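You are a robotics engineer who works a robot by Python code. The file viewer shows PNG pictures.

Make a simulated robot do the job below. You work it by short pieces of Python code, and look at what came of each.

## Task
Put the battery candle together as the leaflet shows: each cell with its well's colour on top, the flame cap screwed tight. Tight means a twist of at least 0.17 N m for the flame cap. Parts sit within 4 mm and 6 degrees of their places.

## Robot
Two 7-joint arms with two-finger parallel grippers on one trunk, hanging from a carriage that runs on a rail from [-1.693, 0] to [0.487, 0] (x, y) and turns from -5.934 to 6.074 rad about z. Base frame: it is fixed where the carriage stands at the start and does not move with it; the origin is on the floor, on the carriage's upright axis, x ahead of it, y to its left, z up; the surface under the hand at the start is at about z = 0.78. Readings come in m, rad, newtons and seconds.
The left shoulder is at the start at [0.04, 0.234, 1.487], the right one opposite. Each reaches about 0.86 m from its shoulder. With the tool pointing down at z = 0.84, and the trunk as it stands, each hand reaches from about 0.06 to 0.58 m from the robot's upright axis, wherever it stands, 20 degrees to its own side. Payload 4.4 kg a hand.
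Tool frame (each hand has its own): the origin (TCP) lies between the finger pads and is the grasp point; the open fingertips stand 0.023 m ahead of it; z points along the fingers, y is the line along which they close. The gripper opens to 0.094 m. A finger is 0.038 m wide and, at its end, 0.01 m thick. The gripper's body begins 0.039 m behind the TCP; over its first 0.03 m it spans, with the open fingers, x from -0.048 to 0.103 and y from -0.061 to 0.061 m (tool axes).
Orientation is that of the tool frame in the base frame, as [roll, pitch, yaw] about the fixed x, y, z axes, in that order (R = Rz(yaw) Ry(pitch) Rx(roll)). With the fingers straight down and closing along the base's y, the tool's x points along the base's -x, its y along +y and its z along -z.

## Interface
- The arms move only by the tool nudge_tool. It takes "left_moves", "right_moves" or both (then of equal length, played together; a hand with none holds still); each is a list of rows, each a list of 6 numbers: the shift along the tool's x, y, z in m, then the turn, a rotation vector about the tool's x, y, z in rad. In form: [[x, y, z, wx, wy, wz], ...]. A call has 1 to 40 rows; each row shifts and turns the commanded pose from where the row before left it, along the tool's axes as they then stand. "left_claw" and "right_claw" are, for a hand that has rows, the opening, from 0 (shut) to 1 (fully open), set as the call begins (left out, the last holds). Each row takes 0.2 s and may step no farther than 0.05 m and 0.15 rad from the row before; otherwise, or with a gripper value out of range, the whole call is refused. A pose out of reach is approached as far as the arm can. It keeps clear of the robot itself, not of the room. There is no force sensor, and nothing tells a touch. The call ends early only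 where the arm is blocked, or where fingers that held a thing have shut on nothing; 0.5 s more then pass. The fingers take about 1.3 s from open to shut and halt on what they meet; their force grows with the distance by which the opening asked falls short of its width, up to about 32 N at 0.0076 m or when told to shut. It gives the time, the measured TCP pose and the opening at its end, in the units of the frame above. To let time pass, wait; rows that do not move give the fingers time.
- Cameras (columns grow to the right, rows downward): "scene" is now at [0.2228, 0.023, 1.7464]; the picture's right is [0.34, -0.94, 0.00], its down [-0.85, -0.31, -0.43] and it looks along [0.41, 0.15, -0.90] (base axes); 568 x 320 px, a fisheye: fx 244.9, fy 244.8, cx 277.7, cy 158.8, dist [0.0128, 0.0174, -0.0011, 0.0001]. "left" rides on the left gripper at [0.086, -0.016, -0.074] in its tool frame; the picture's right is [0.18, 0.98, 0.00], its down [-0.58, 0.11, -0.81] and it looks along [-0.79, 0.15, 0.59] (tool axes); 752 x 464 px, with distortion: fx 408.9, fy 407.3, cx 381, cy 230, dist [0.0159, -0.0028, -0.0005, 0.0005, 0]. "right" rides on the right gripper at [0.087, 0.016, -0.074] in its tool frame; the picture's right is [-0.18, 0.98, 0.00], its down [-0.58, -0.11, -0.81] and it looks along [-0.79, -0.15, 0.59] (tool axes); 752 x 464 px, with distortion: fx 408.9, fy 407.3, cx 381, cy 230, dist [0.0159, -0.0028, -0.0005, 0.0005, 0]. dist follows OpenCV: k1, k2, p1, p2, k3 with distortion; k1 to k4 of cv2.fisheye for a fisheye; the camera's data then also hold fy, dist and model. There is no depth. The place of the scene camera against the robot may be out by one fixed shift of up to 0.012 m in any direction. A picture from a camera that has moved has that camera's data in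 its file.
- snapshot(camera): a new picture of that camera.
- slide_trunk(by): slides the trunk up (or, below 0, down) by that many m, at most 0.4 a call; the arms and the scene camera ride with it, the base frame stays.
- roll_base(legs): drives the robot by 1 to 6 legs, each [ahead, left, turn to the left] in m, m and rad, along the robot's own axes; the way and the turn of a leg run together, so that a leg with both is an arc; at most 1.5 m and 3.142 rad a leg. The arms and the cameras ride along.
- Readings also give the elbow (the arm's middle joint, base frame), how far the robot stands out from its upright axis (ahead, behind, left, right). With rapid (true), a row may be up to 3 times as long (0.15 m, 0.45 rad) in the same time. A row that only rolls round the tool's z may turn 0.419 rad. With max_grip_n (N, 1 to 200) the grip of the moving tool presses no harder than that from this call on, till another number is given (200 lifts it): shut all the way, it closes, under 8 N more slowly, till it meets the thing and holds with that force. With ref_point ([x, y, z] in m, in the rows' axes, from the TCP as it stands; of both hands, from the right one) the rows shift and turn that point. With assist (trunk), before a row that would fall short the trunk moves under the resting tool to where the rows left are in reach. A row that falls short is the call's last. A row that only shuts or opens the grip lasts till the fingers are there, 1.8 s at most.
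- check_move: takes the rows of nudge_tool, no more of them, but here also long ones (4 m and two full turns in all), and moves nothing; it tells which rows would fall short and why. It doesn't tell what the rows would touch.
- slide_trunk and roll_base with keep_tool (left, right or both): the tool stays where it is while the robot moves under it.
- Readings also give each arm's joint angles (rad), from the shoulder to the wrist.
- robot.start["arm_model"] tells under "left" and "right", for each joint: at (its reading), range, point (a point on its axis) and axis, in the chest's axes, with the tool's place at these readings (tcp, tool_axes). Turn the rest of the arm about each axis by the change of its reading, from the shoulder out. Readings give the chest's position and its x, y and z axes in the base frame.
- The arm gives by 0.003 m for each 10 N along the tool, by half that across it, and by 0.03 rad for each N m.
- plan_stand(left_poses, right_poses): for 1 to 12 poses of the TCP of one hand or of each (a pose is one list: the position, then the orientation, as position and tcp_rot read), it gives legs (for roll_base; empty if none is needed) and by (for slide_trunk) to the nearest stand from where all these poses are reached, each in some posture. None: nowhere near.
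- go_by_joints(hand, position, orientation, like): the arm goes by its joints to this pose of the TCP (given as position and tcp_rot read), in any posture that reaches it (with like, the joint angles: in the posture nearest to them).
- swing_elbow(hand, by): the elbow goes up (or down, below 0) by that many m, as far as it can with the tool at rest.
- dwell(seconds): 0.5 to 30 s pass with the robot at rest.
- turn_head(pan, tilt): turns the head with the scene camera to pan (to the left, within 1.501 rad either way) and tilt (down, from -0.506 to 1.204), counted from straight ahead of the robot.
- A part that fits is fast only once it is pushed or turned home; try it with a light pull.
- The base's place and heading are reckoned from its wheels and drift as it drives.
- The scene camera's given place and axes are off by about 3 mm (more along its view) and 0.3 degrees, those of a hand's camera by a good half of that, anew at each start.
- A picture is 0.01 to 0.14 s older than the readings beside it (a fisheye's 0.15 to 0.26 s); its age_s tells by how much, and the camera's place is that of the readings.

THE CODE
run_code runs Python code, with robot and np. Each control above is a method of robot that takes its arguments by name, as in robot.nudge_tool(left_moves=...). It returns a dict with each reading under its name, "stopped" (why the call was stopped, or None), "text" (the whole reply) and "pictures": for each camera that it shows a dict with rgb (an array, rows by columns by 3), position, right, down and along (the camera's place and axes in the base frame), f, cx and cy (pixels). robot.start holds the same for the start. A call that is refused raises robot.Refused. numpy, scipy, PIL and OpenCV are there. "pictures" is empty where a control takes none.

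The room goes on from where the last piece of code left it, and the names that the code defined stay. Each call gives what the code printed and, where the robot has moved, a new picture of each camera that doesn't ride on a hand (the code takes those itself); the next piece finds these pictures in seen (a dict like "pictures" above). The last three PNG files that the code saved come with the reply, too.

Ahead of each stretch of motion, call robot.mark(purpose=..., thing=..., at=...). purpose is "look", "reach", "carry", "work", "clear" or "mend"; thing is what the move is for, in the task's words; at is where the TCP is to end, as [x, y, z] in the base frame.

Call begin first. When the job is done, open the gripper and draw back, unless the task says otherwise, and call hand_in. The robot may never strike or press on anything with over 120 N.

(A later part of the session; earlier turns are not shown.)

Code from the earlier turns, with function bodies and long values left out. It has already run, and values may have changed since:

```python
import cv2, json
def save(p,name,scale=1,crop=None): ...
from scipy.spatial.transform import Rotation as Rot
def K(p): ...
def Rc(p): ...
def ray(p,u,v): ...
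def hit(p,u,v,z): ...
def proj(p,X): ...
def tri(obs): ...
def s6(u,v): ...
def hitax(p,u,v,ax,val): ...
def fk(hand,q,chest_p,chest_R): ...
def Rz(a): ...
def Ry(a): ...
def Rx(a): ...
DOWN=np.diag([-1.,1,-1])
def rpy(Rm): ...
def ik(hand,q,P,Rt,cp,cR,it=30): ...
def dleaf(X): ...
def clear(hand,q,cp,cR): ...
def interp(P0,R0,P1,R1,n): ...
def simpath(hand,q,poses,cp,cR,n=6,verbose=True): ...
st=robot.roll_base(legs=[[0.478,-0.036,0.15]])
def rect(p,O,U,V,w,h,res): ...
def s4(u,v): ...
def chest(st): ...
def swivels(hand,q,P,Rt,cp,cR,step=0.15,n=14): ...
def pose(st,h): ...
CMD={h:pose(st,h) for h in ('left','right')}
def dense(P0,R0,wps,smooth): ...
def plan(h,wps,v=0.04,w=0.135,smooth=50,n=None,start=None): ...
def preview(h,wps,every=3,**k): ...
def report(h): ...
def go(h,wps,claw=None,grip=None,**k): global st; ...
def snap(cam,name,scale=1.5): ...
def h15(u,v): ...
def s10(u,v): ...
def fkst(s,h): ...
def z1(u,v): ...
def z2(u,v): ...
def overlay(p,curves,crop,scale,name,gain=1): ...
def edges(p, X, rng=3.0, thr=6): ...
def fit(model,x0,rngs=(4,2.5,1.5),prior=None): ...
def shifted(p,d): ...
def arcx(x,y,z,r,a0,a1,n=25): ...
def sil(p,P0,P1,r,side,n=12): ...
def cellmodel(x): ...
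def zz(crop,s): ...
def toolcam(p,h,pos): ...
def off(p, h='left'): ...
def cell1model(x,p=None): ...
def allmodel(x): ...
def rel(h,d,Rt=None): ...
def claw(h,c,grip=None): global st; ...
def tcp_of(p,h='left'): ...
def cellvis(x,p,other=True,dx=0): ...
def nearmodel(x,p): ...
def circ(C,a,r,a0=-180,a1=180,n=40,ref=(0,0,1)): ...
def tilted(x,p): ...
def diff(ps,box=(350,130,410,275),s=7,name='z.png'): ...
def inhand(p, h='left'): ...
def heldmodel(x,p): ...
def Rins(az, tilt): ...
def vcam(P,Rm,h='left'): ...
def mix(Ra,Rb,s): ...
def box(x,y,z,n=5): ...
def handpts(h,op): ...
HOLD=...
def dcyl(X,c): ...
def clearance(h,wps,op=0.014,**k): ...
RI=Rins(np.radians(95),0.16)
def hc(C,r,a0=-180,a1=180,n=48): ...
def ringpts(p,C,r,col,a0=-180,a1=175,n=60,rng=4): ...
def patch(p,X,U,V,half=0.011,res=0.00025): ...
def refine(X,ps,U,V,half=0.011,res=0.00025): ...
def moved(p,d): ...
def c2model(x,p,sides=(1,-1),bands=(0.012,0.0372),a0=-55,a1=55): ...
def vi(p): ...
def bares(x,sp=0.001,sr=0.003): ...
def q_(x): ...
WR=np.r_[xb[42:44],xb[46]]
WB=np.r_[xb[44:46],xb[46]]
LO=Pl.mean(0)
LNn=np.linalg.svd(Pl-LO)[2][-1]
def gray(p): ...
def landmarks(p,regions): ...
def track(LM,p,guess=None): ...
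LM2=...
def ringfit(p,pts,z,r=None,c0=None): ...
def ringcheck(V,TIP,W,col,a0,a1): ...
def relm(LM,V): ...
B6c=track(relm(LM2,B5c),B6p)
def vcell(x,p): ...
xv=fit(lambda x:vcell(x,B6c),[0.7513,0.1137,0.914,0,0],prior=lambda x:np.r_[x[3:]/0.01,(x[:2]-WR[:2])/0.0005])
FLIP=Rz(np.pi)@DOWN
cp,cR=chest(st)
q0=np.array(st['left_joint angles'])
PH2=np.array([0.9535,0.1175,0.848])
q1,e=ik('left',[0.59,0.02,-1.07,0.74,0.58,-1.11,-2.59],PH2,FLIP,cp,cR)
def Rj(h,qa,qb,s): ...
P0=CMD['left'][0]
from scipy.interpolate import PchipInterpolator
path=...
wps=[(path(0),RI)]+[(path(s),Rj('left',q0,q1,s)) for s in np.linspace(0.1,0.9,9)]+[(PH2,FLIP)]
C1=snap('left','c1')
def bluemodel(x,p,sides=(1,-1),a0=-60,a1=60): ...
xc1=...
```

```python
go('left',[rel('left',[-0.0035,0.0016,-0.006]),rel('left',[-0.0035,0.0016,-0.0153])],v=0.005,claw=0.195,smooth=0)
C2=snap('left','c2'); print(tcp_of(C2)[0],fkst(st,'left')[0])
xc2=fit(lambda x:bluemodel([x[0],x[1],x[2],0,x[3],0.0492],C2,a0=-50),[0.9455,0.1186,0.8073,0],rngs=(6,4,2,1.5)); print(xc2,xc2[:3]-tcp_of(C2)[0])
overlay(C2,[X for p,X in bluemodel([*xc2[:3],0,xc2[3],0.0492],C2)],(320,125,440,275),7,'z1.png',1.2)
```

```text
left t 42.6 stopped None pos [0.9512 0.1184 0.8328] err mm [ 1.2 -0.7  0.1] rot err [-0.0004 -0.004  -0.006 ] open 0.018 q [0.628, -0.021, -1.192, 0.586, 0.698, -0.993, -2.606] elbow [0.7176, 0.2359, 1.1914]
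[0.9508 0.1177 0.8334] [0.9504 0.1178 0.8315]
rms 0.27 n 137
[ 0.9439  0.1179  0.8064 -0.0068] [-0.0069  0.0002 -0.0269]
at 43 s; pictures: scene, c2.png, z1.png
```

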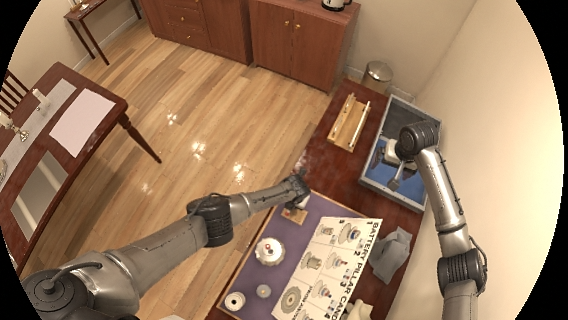

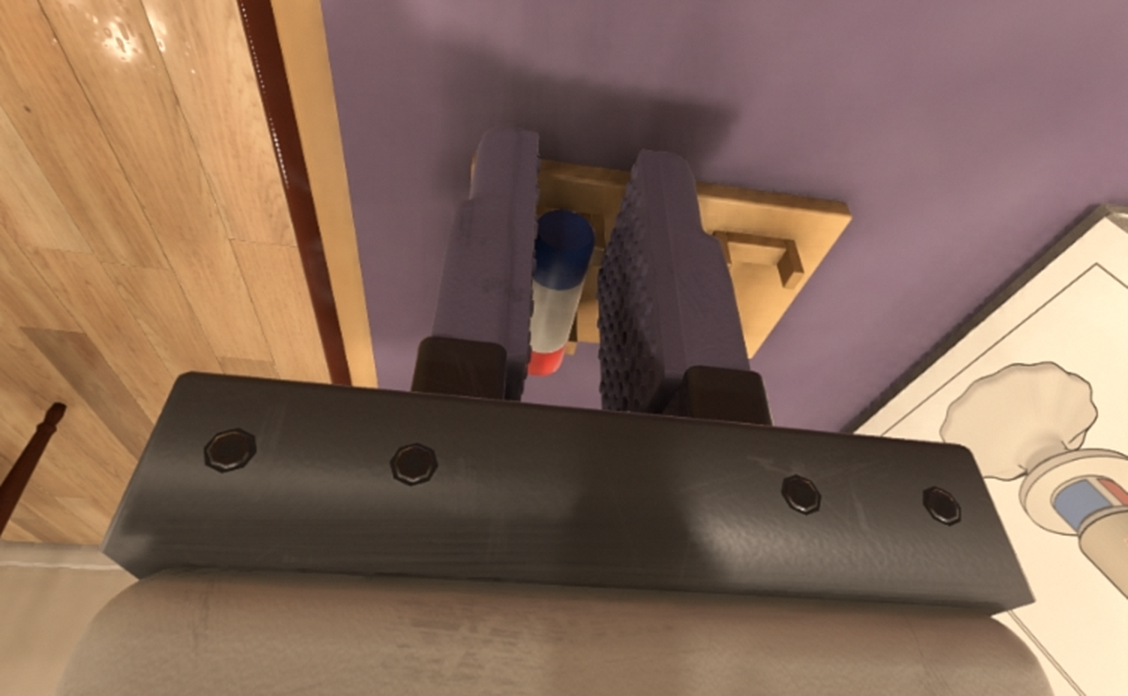

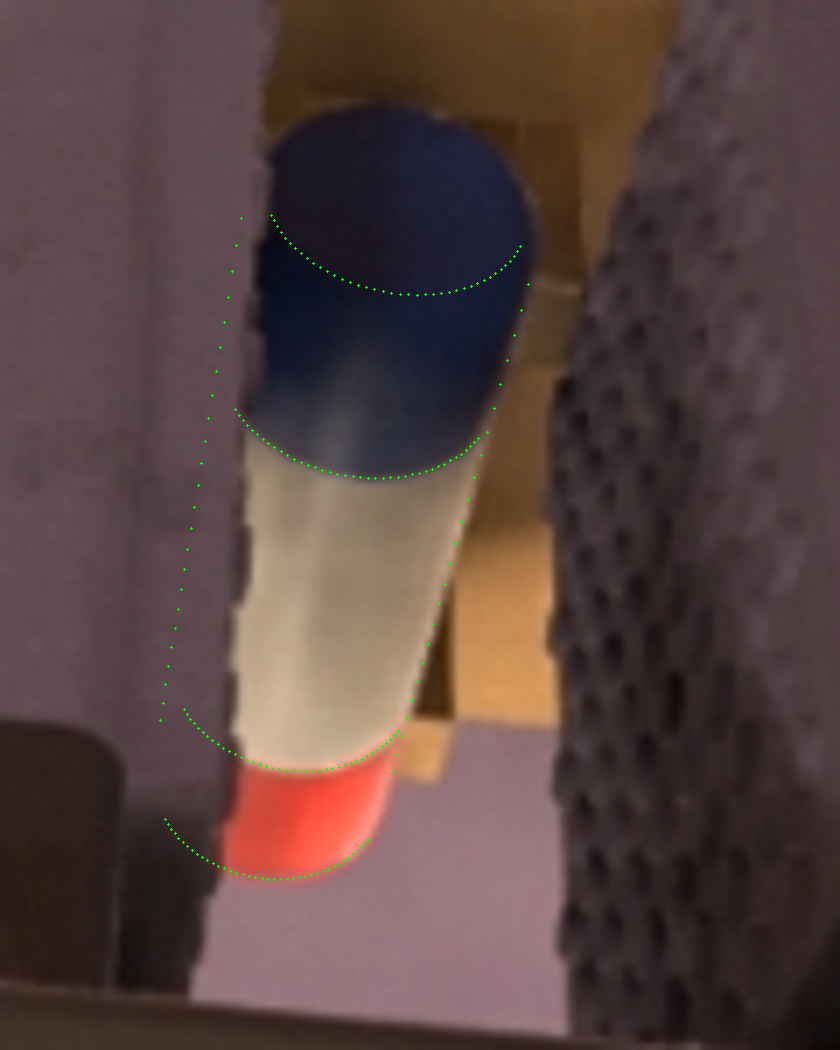

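```python
claw('left',0,grip=20)
C3=snap('left','c3')
robot.mark(purpose='carry',thing='cell for the blue well',at=[0.738,0.123,0.937])
if 0.011<st['left_opening']<0.015:
    go('left',[rel('left',[0,0,0.008])],v=0.004)
C4=snap('left','c4')
diff([C2,C3,C4],s=5); diff([C3,C4],name='z1.png')
```

```text
left t 43.6 stopped None pos [0.9513 0.12   0.8326] err mm [ 1.3  0.9 -0.1] rot err [-0.0004 -0.002  -0.006 ] open 0.0129 q [0.63, -0.024, -1.19, 0.579, 0.7, -0.993, -2.609] elbow [0.7176, 0.2359, 1.1914]
left t 44.7 stopped None pos [0.9495 0.1175 0.8399] err mm [-0.5 -1.6 -0.8] rot err [-0.0004 -0.002  -0.006 ] open 0.0128 q [0.625, 0.007, -1.194, 0.658, 0.689, -1.03, -2.578] elbow [0.7122, 0.2453, 1.1896]
at 45 s; pictures: scene, c4.png, z.png, z1.png
```

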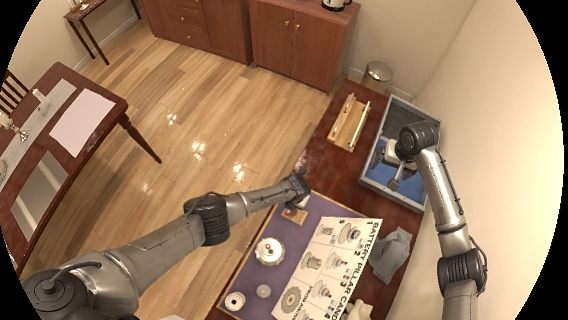

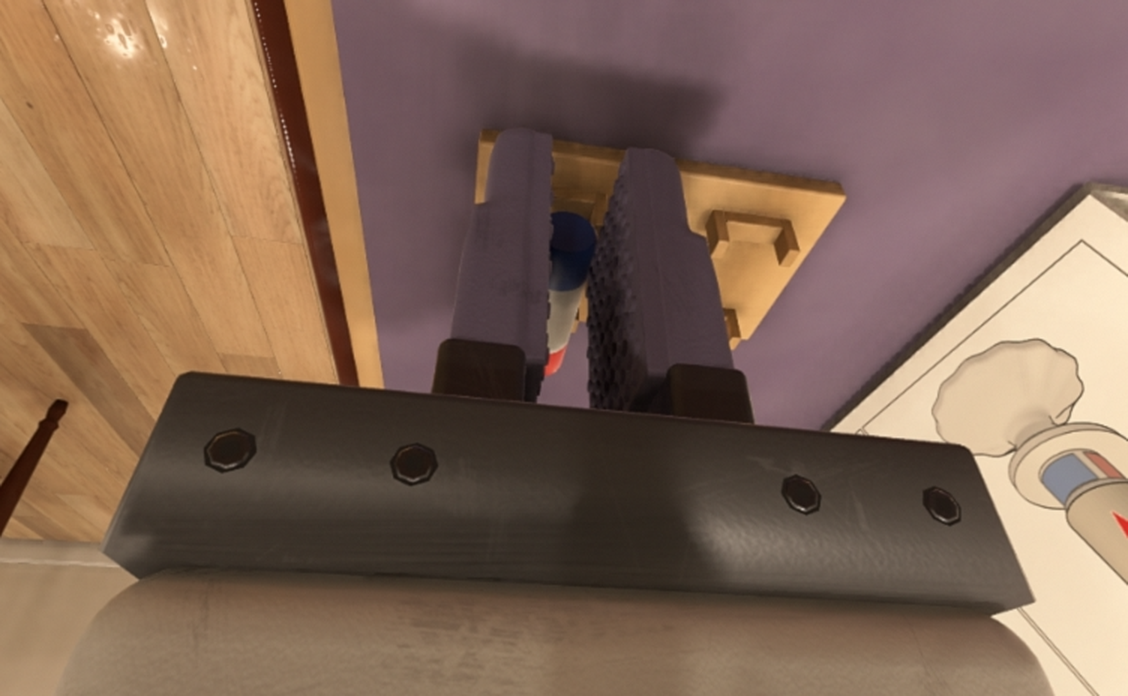

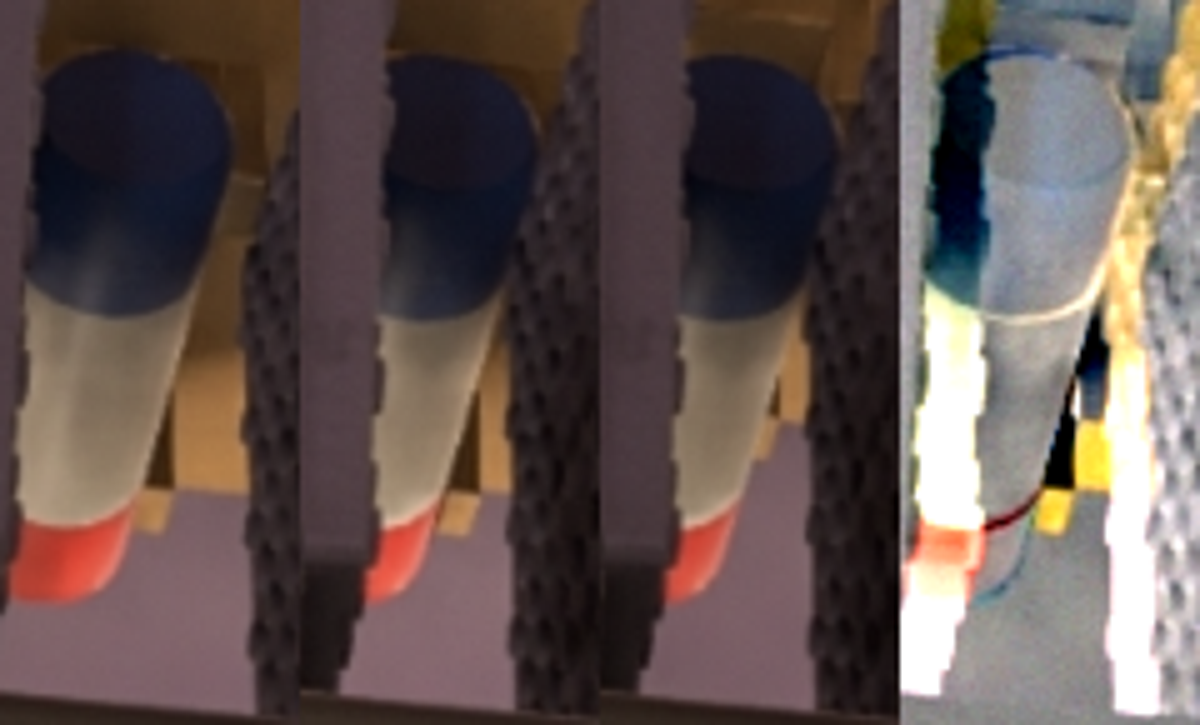

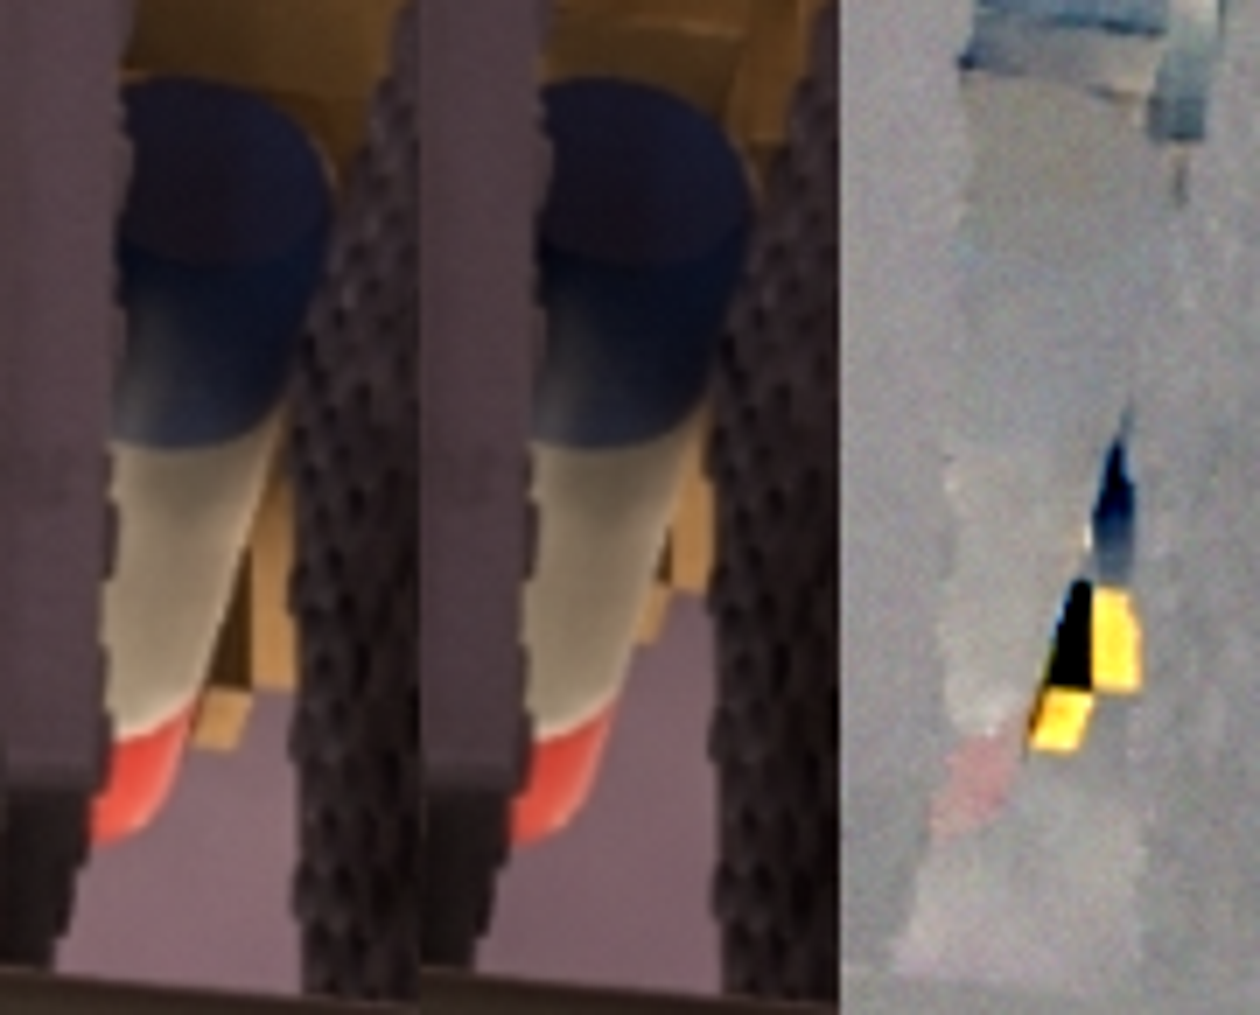

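```python
P,Rm=tcp_of(C2); a=np.array([-1,xc2[3],0]); print('face',Rm.T@(xc2[:3]-P),'axis',Rm.T@a)
TIP2=np.array([-0.0558,0.0002,0.0265])
RI2=Rins(np.radians(95),-0.003)
Ph=WB+[0.0005,-0.0005,0.010]-RI2@TIP2; print(Ph)
cp,cR=chest(st); q0=np.array(st['left_joint angles'])
q1,e=ik('left',[-0.209,0.021,0.005,1.489,1.419,-1.588,1.271],Ph,RI2,cp,cR); print(q1,e)
P0=CMD['left'][0]
path=PchipInterpolator([0,0.2,0.55,0.88,1],[P0+[0,0,0.018],[0.935,0.118,0.905],[0.85,0.122,0.975],Ph+[0.012,0,0.03],Ph+[0,0,0.018]])
wps=[(path(0),FLIP)]+[(path(s),Rj('left',q0,q1,s)) for s in np.linspace(0.1,0.9,9)]+[(path(1),RI2),(Ph,RI2)]
kw=dict(w=0.145,v=0.022,smooth=15)
clearance('left',wps,**kw); preview('left',wps,**kw)
rows,ps=plan('left',wps,**kw); print(np.round([p+r@TIP2 for p,r in ps[-14:]],3))
```

```text
face [-0.007  -0.0002  0.0269] axis [-0.9999  0.0142 -0.0025]
[0.7394 0.1228 0.9654]
[-0.2076  0.0019  0.0309  1.4014  1.5486 -1.6569  1.193 ] 2.5983117626079858e-05
    fing [0.029 0.078 0.12  0.119 0.169 0.107 0.826]
    body [0.036 0.052 0.107 0.105 0.124 0.102 0.89 ]
    cam [0.111 0.132 0.169 0.217 0.225 0.17  0.908]
    wrist [0.087 0.084 0.12  0.154 0.153 0.141 0.92 ]
0 [0.95  0.119 0.851] cam [1.036 0.135 0.925] e0.000 leaf 0.188 elb [0.71 0.26 1.19] [ 0.62  0.05 -1.2   0.76  0.68 -1.08 -2.54]
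3 [0.946 0.118 0.877] cam [1.027 0.172 0.937] e0.000 leaf 0.211 elb [0.71 0.28 1.18] [ 0.6   0.09 -1.06  0.86  0.78 -1.2  -2.29]
6 [0.939 0.118 0.896] cam [1.002 0.204 0.938] e0.000 leaf 0.231 elb [0.7  0.29 1.18] [ 0.56  0.11 -0.93  0.91  0.87 -1.3  -2.  ]
9 [0.928 0.118 0.915] cam [0.962 0.225 0.941] e0.000 leaf 0.250 elb [0.68 0.29 1.17] [ 0.51  0.13 -0.8   0.98  0.96 -1.39 -1.69]
12 [0.912 0.119 0.934] cam [0.912 0.232 0.951] e0.000 leaf 0.268 elb [0.66 0.3  1.16] [ 0.45  0.16 -0.68  1.07  1.04 -1.48 -1.35]
15 [0.89  0.12  0.953] cam [0.859 0.229 0.97 ] e0.000 leaf 0.284 elb [0.63 0.31 1.15] [ 0.36  0.17 -0.56  1.17  1.12 -1.55 -0.98]
18 [0.865 0.122 0.968] cam [0.81  0.219 0.995] e0.000 leaf 0.297 elb [0.6  0.31 1.13] [ 0.26  0.17 -0.44  1.27  1.2  -1.61 -0.6 ]
21 [0.839 0.122 0.978] cam [0.773 0.205 1.022] e0.000 leaf 0.304 elb [0.56 0.3  1.12] [ 0.16  0.16 -0.34  1.34  1.28 -1.64 -0.23]
24 [0.808 0.122 0.986] cam [0.745 0.193 1.05 ] e0.000 leaf 0.308 elb [0.52 0.29 1.12] [ 0.04  0.14 -0.24  1.43  1.36 -1.66  0.13]
27 [0.778 0.123 0.992] cam [0.729 0.187 1.074] e0.000 leaf 0.310 elb [0.48 0.28 1.11] [-0.07  0.12 -0.16  1.49  1.44 -1.66  0.49]
30 [0.755 0.123 0.995] cam [0.73  0.188 1.085] e0.000 leaf 0.308 elb [0.45 0.26 1.11] [-0.17  0.08 -0.08  1.53  1.51 -1.65  0.84]
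33 [0.742 0.123 0.987] cam [0.745 0.196 1.075] e0.000 leaf 0.299 elb [0.43 0.25 1.11] [-0.22  0.05 -0.03  1.49  1.58 -1.63  1.17]
35 [0.739 0.123 0.965] cam [0.749 0.198 1.051] e0.000 leaf 0.288 elb [0.44 0.24 1.11] [-0.21  0.04 -0.02  1.4   1.59 -1.62  1.19]
36 every row is in reach
[[0.877 0.086 0.966]
 [0.867 0.089 0.964]
 [0.856 0.092 0.961]
 [0.844 0.095 0.958]
 [0.831 0.097 0.955]
 [0.818 0.099 0.952]
 [0.804 0.1   0.949]
 [0.792 0.101 0.946]
 [0.781 0.101 0.943]
 [0.769 0.1   0.94 ]
 [0.759 0.099 0.935]
 [0.749 0.098 0.931]
 [0.742 0.096 0.92 ]
 [0.742 0.096 0.91 ]]
at 45 s; pictures: scene
```

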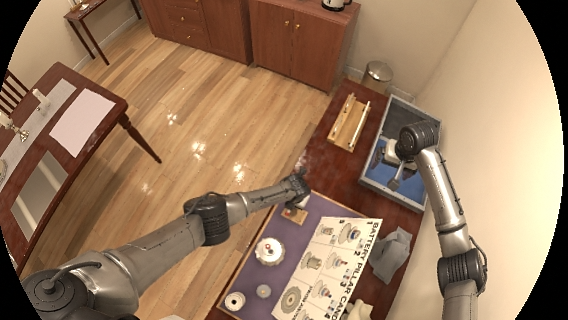

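```python
robot.mark(purpose='carry',thing='cell for the blue well',at=[0.739,0.123,0.94])
go('left',wps,**kw)
D1=snap('left','d1')
def warped(LM,V):
    # reference picture re-rendered for a new view by the leaflet's plane
    p0,U,X=LM; uu,vv=np.meshgrid(np.arange(752.),np.arange(464.)); n_=cv2.undistortPoints(np.c_[uu.ravel(),vv.ravel()].reshape(-1,1,2),K(V),np.array(V['dist'])).reshape(-1,2)
    d=np.c_[n_,np.ones(len(n_))]@Rc(V).T; o=V['position']; t1=((LO-o)@LNn)/(d@LNn); t2=(0.80-o[2])/d[:,2]; t1[t1<0]=9;t2[t2<0]=9
    uv=proj(p0,o+d*np.minimum(t1,t2)[:,None]).reshape(464,752,2).astype(np.float32)
    W=dict(V); W['rgb']=cv2.remap(np.asarray(p0['rgb']),uv[...,0],uv[...,1],cv2.INTER_CUBIC); W.pop('g',None)
    return relm(LM,W)
D1c=track(warped(LM2,D1),D1); D1c=track(warped(LM2,D1c),D1,D1c); e=ringcheck(D1c,TIP2,WB,'b',100,180)
def tipcirc(V,TIP,r=0.0071):
    P,Rm=tcp_of(V); return hc(P+Rm@TIP+[0,0,0.0008],r)
overlay(D1c,[hc(WR,0.0091),hc(WB,0.0091),tipcirc(D1c,TIP2)],(340,190,420,280),11,'z1.png',1.0); diff([C4,D1])
```

```text
left t 52.3 stopped None pos [0.7386 0.1228 0.9638] err mm [-0.8  0.  -1.6] rot err [ 0.003  -0.0025 -0.0001] open 0.0128 q [-0.208, 0.052, -0.04, 1.398, 1.607, -1.597, 1.183] elbow [0.4357, 0.2477, 1.1143]
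track n 61 med 0.2835523696078184 d [-2.5074  0.9299  0.3859  7.6934  0.1215  1.7443]
track n 61 med 0.2909468120453198 d [-2.6339  1.0411  0.2964  7.2375 -0.1132  2.0766]
ring seen [0.7401 0.0963] 12 ring-tip mm [ 0.8738 -1.2418]
well-tip mm [ 1.8203 -0.8657 -9.4995] rot err [ 0.0097 -0.0051  0.002 ]
at 52 s; pictures: scene, d1.png, z1.png, z.png
```

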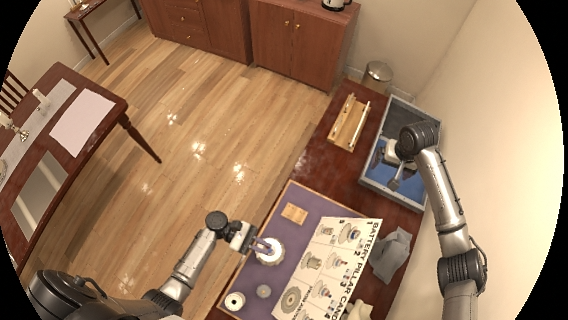

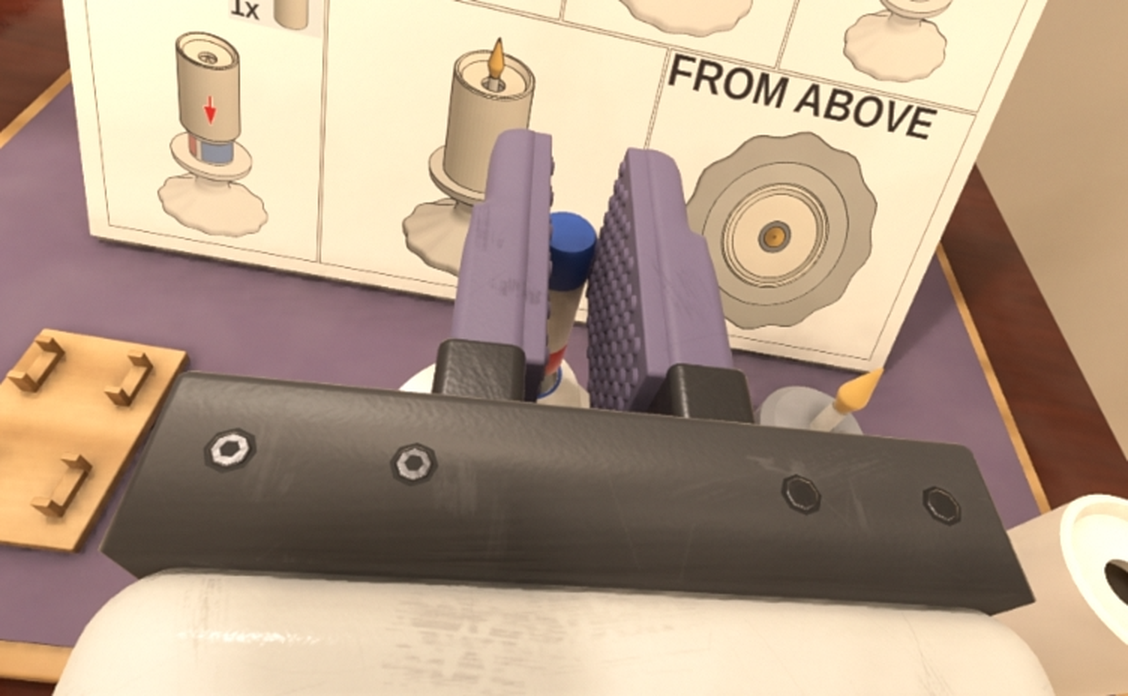

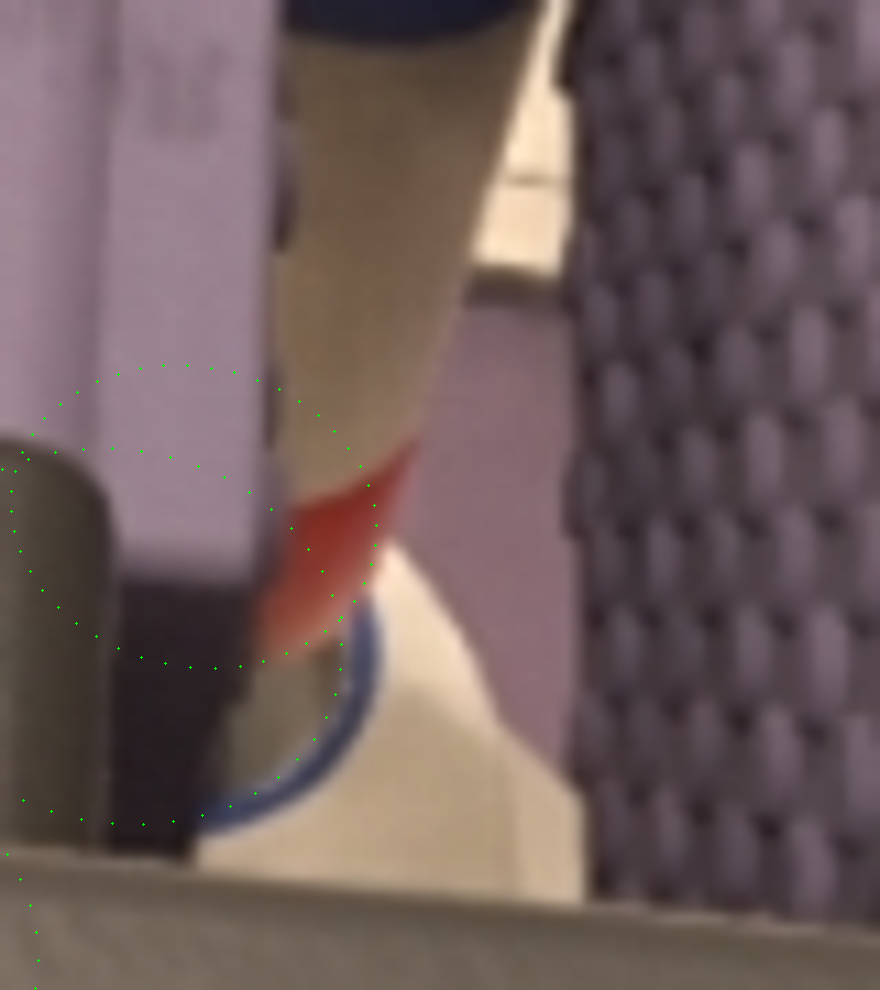

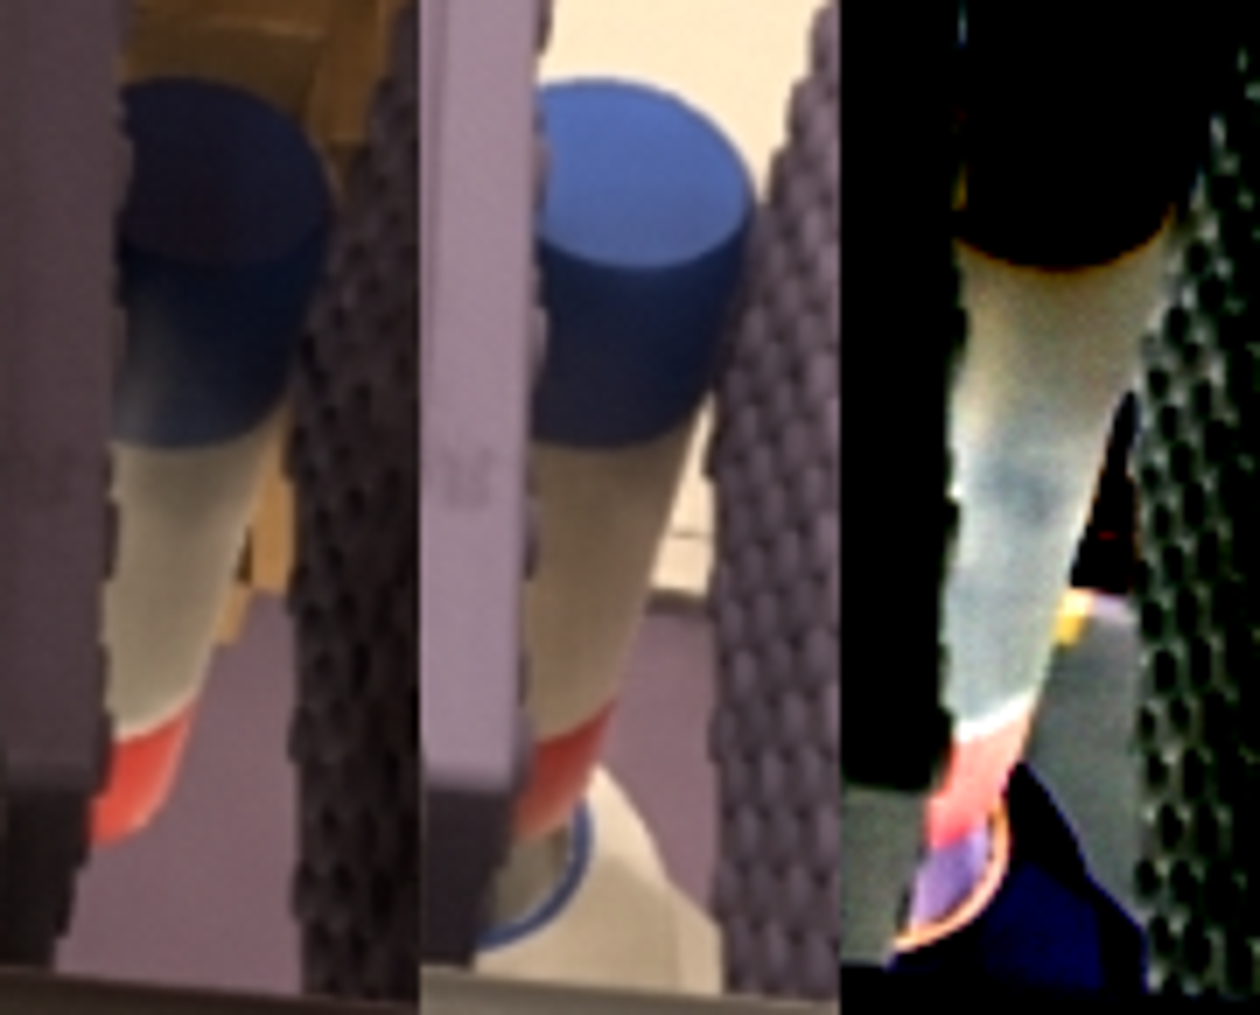

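```python
keep=np.abs(LM2[2][:,2]-0.809)>1e-6; LM2=(LM2[0],LM2[1][keep],LM2[2][keep])
TIP2[1]=0.0004
go('left',[rel('left',[0.0012,-0.0008,-0.006])],v=0.004)
D2=snap('left','d2')
D2c=track(warped(LM2,D2),D2); D2c=track(warped(LM2,D2c),D2,D2c); e=ringcheck(D2c,TIP2,WB,'b',100,180)
overlay(D2c,[hc(WB,0.0091),tipcirc(D2c,TIP2)],(340,190,420,280),11,'z1.png',1.0)
# refine the leaflet landmarks' plane from all close views
print(np.round(LO,4),LNn)
```

```text
left t 53.1 stopped None pos [0.7399 0.1214 0.9591] err mm [-0.7 -0.6 -0.3] rot err [ 0.0038 -0.0065 -0.0019] open 0.0128 q [-0.195, 0.051, -0.042, 1.367, 1.606, -1.597, 1.162] elbow [0.4412, 0.2474, 1.1142]
track n 51 med 0.15249658051608606 d [-1.8183  1.9352  0.025   6.989  -0.2386  2.7954]
track n 51 med 0.14049946495978816 d [-1.7982  1.9041  0.0849  7.2203 -0.2082  2.7477]
ring seen [0.7403 0.0961] 7 ring-tip mm [-0.2221 -1.0502]
well-tip mm [ 0.5618 -0.5098 -2.9839] rot err [ 0.0109 -0.0046 -0.    ]
[ 0.918  -0.0235  0.8186] [-0.0023 -0.8653 -0.5012]
at 53 s; pictures: scene, d2.png, z1.png
```

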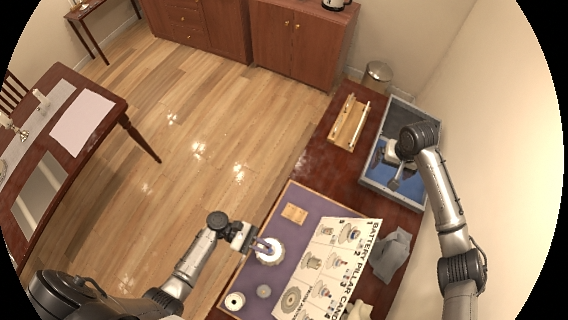

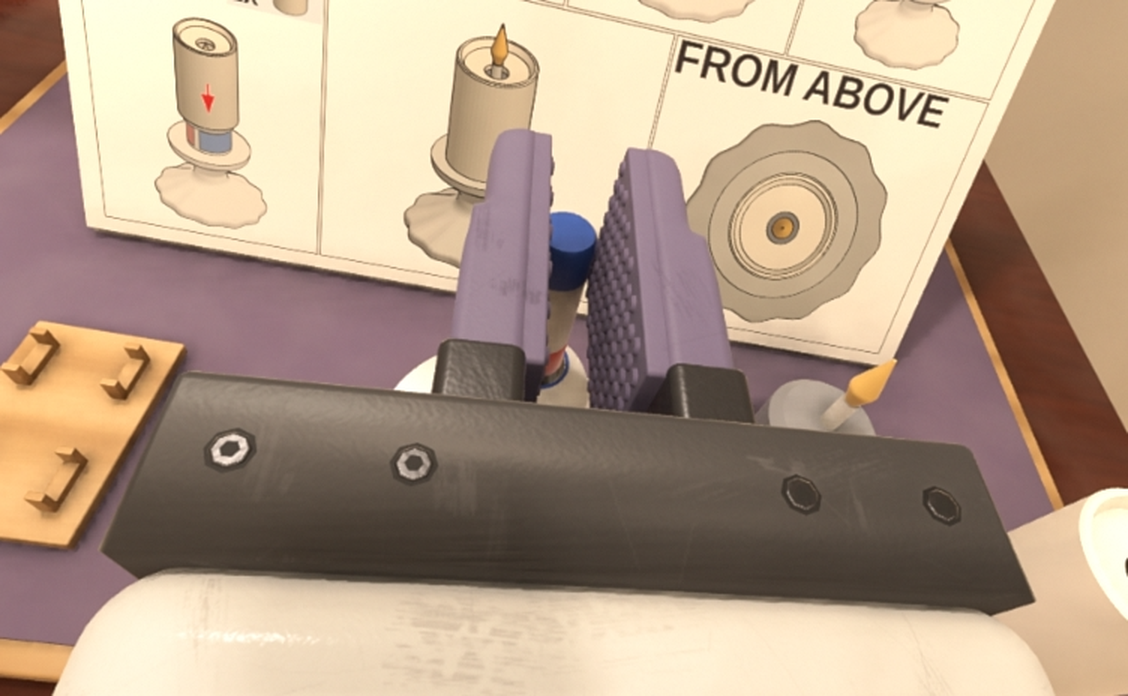

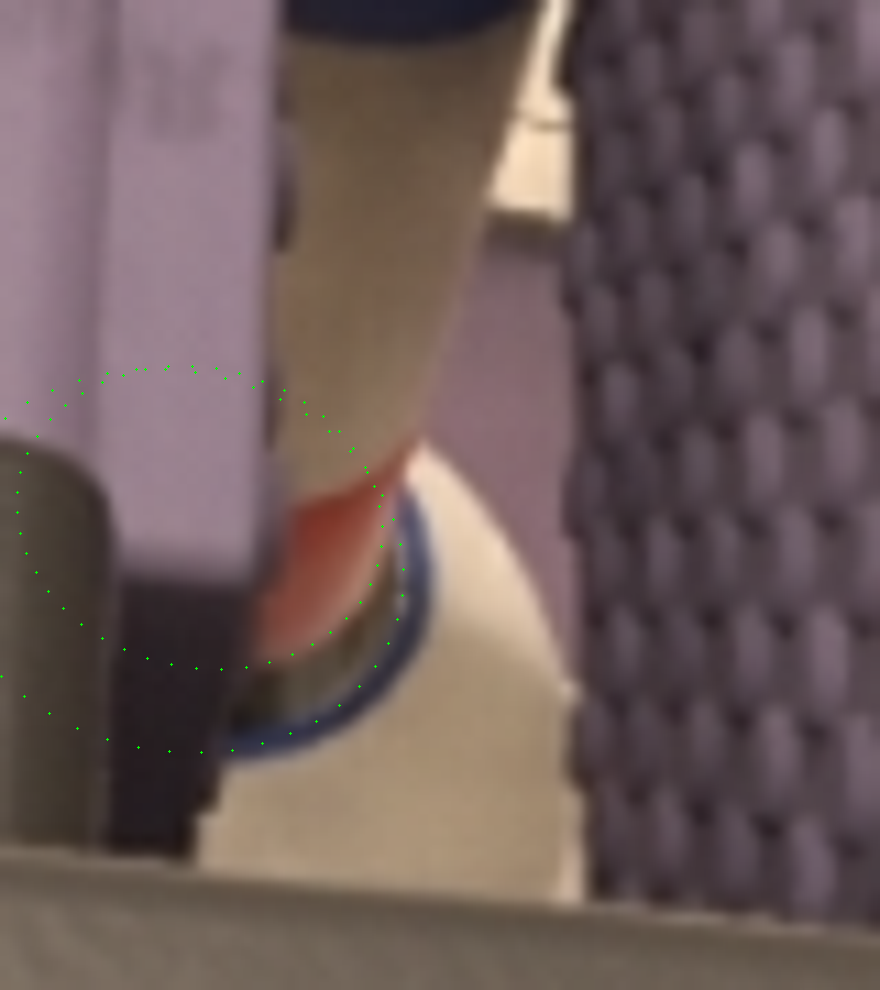

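```python
go('left',[rel('left',[0,-0.0007,-0.0015]),rel('left',[0,-0.0007,-0.007])],v=0.0025,smooth=0)
D3=snap('left','d3')
D3c=track(warped(LM2,D3),D3); D3c=track(warped(LM2,D3c),D3,D3c); e=ringcheck(D3c,TIP2,WB,'b',100,180)
overlay(D3c,[hc(WB,0.0091),tipcirc(D3c,TIP2)],(340,190,420,280),11,'z1.png',1.0); diff([D2,D3])
```

```text
left t 54.4 stopped None pos [0.7401 0.1211 0.9519] err mm [-0.5 -0.2 -0.5] rot err [ 0.001  -0.0041 -0.0031] open 0.0128 q [-0.183, 0.049, -0.044, 1.332, 1.604, -1.597, 1.141] elbow [0.4426, 0.2481, 1.1134]
track n 51 med 0.19304928583412106 d [-1.4779  0.8074  0.3022  9.1575  0.658   2.4204]
track n 51 med 0.20845899412685753 d [-1.4578  0.8363  0.2685  8.9684  0.6076  2.3567]
well-tip mm [0.1754 0.704  3.582 ] rot err [ 0.0105 -0.0023 -0.0013]
at 54 s; pictures: scene, d3.png, z1.png, z.png
```

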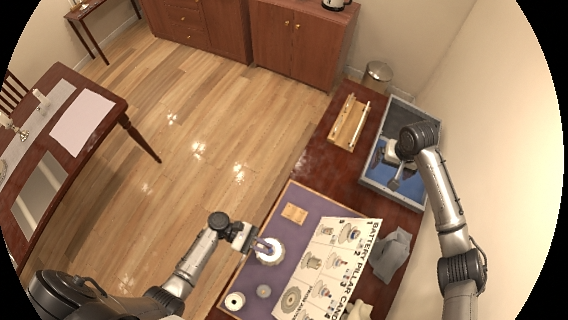

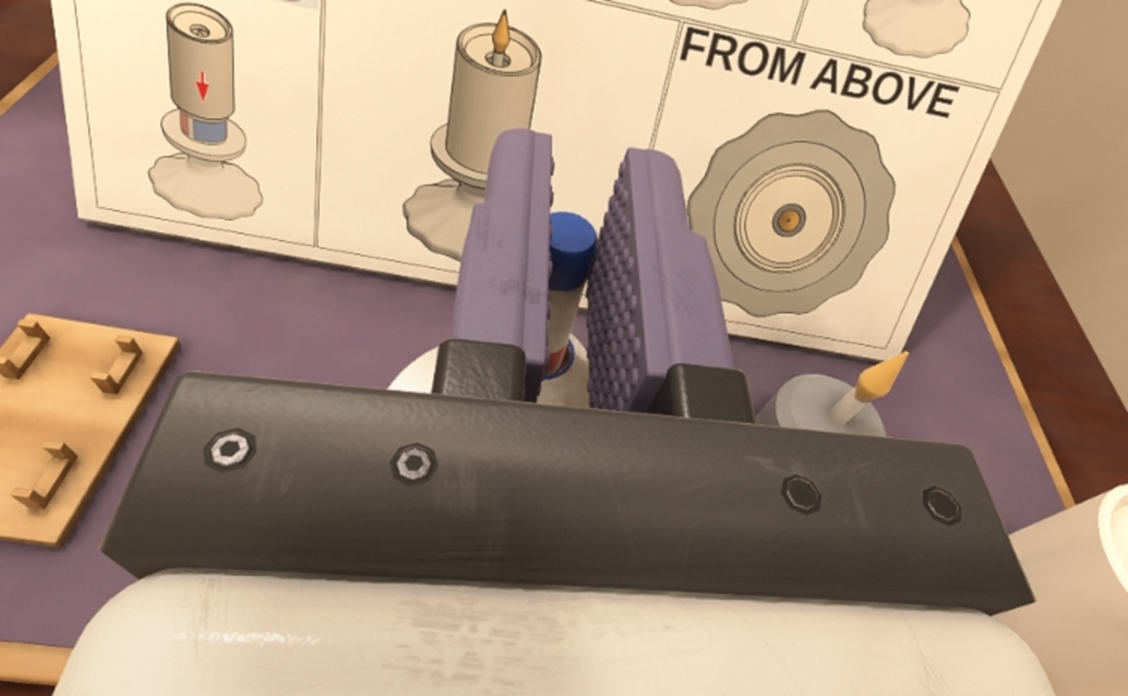

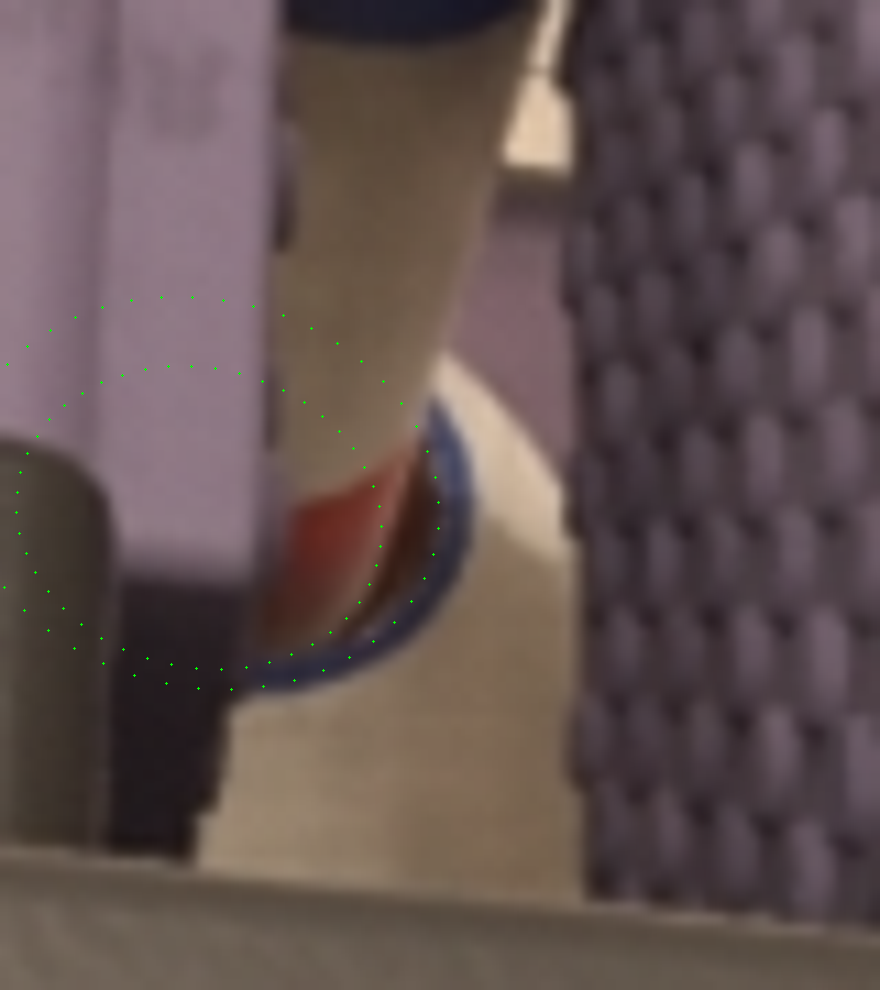

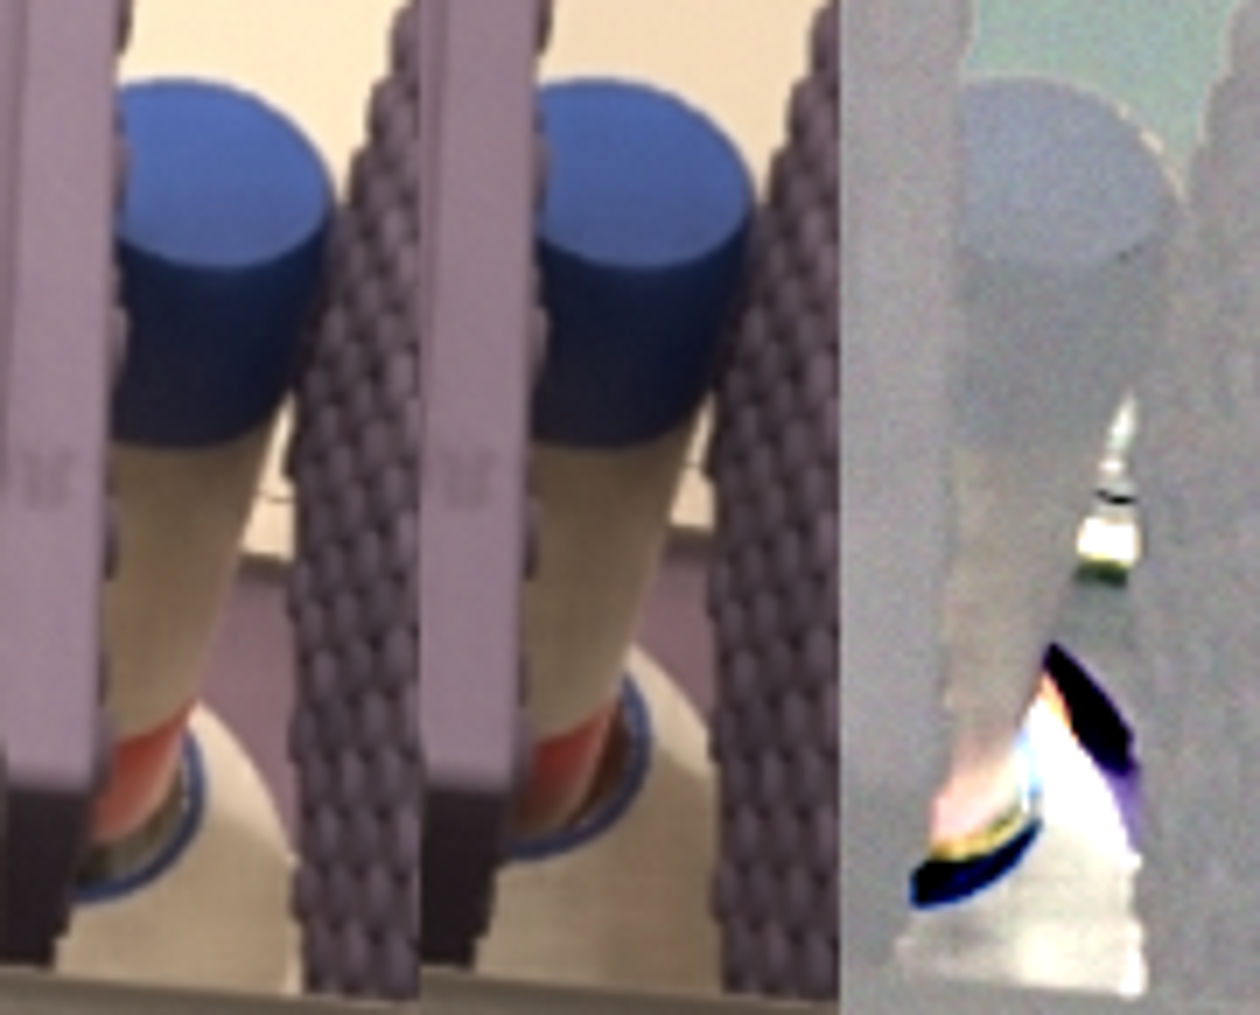

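```python
go('left',[rel('left',[-0.0005,0,-0.0115])],v=0.004)
D4=snap('left','d4')
robot.mark(purpose='clear',thing='cell for the blue well',at=[0.74,0.121,0.941])
claw('left',0.45)
D5=snap('left','d5')
D5c=track(warped(LM2,D5),D5); D5c=track(warped(LM2,D5c),D5,D5c); e=ringcheck(D5c,TIP2,WB,'b',70,200)
overlay(D5c,[hc(WB,0.0091),hc(WR,0.0091)],(300,140,450,280),7,'z1.png',1.0); diff([D3,D4])
```

```text
left t 55.4 stopped None pos [0.7387 0.1216 0.9404] err mm [-1.4  0.3 -0.5] rot err [ 0.0003 -0.0037 -0.0051] open 0.0128 q [-0.168, 0.049, -0.045, 1.278, 1.606, -1.599, 1.105] elbow [0.4507, 0.2514, 1.1155]
left t 56.4 stopped None pos [0.7401 0.122  0.9404] err mm [-0.   0.7 -0.5] rot err [ 0.0011 -0.0042 -0.0031] open 0.0419 q [-0.164, 0.049, -0.045, 1.274, 1.604, -1.599, 1.105] elbow [0.4526, 0.2507, 1.1141]
track n 49 med 0.09483340081081337 d [-0.7602  0.1072  0.0847  5.1002  0.3178  0.7193]
track n 49 med 0.07686567867848737 d [-0.7149  0.0726  0.1472  5.3497  0.4228  0.6185]
ring seen [0.7408 0.0964] 22 ring-tip mm [-1.3758 -0.6889]
well-tip mm [-1.1448 -0.4538 15.1641] rot err [ 0.0072 -0.0016 -0.0025]
at 56 s; pictures: scene, d5.png, z1.png, z.png
```

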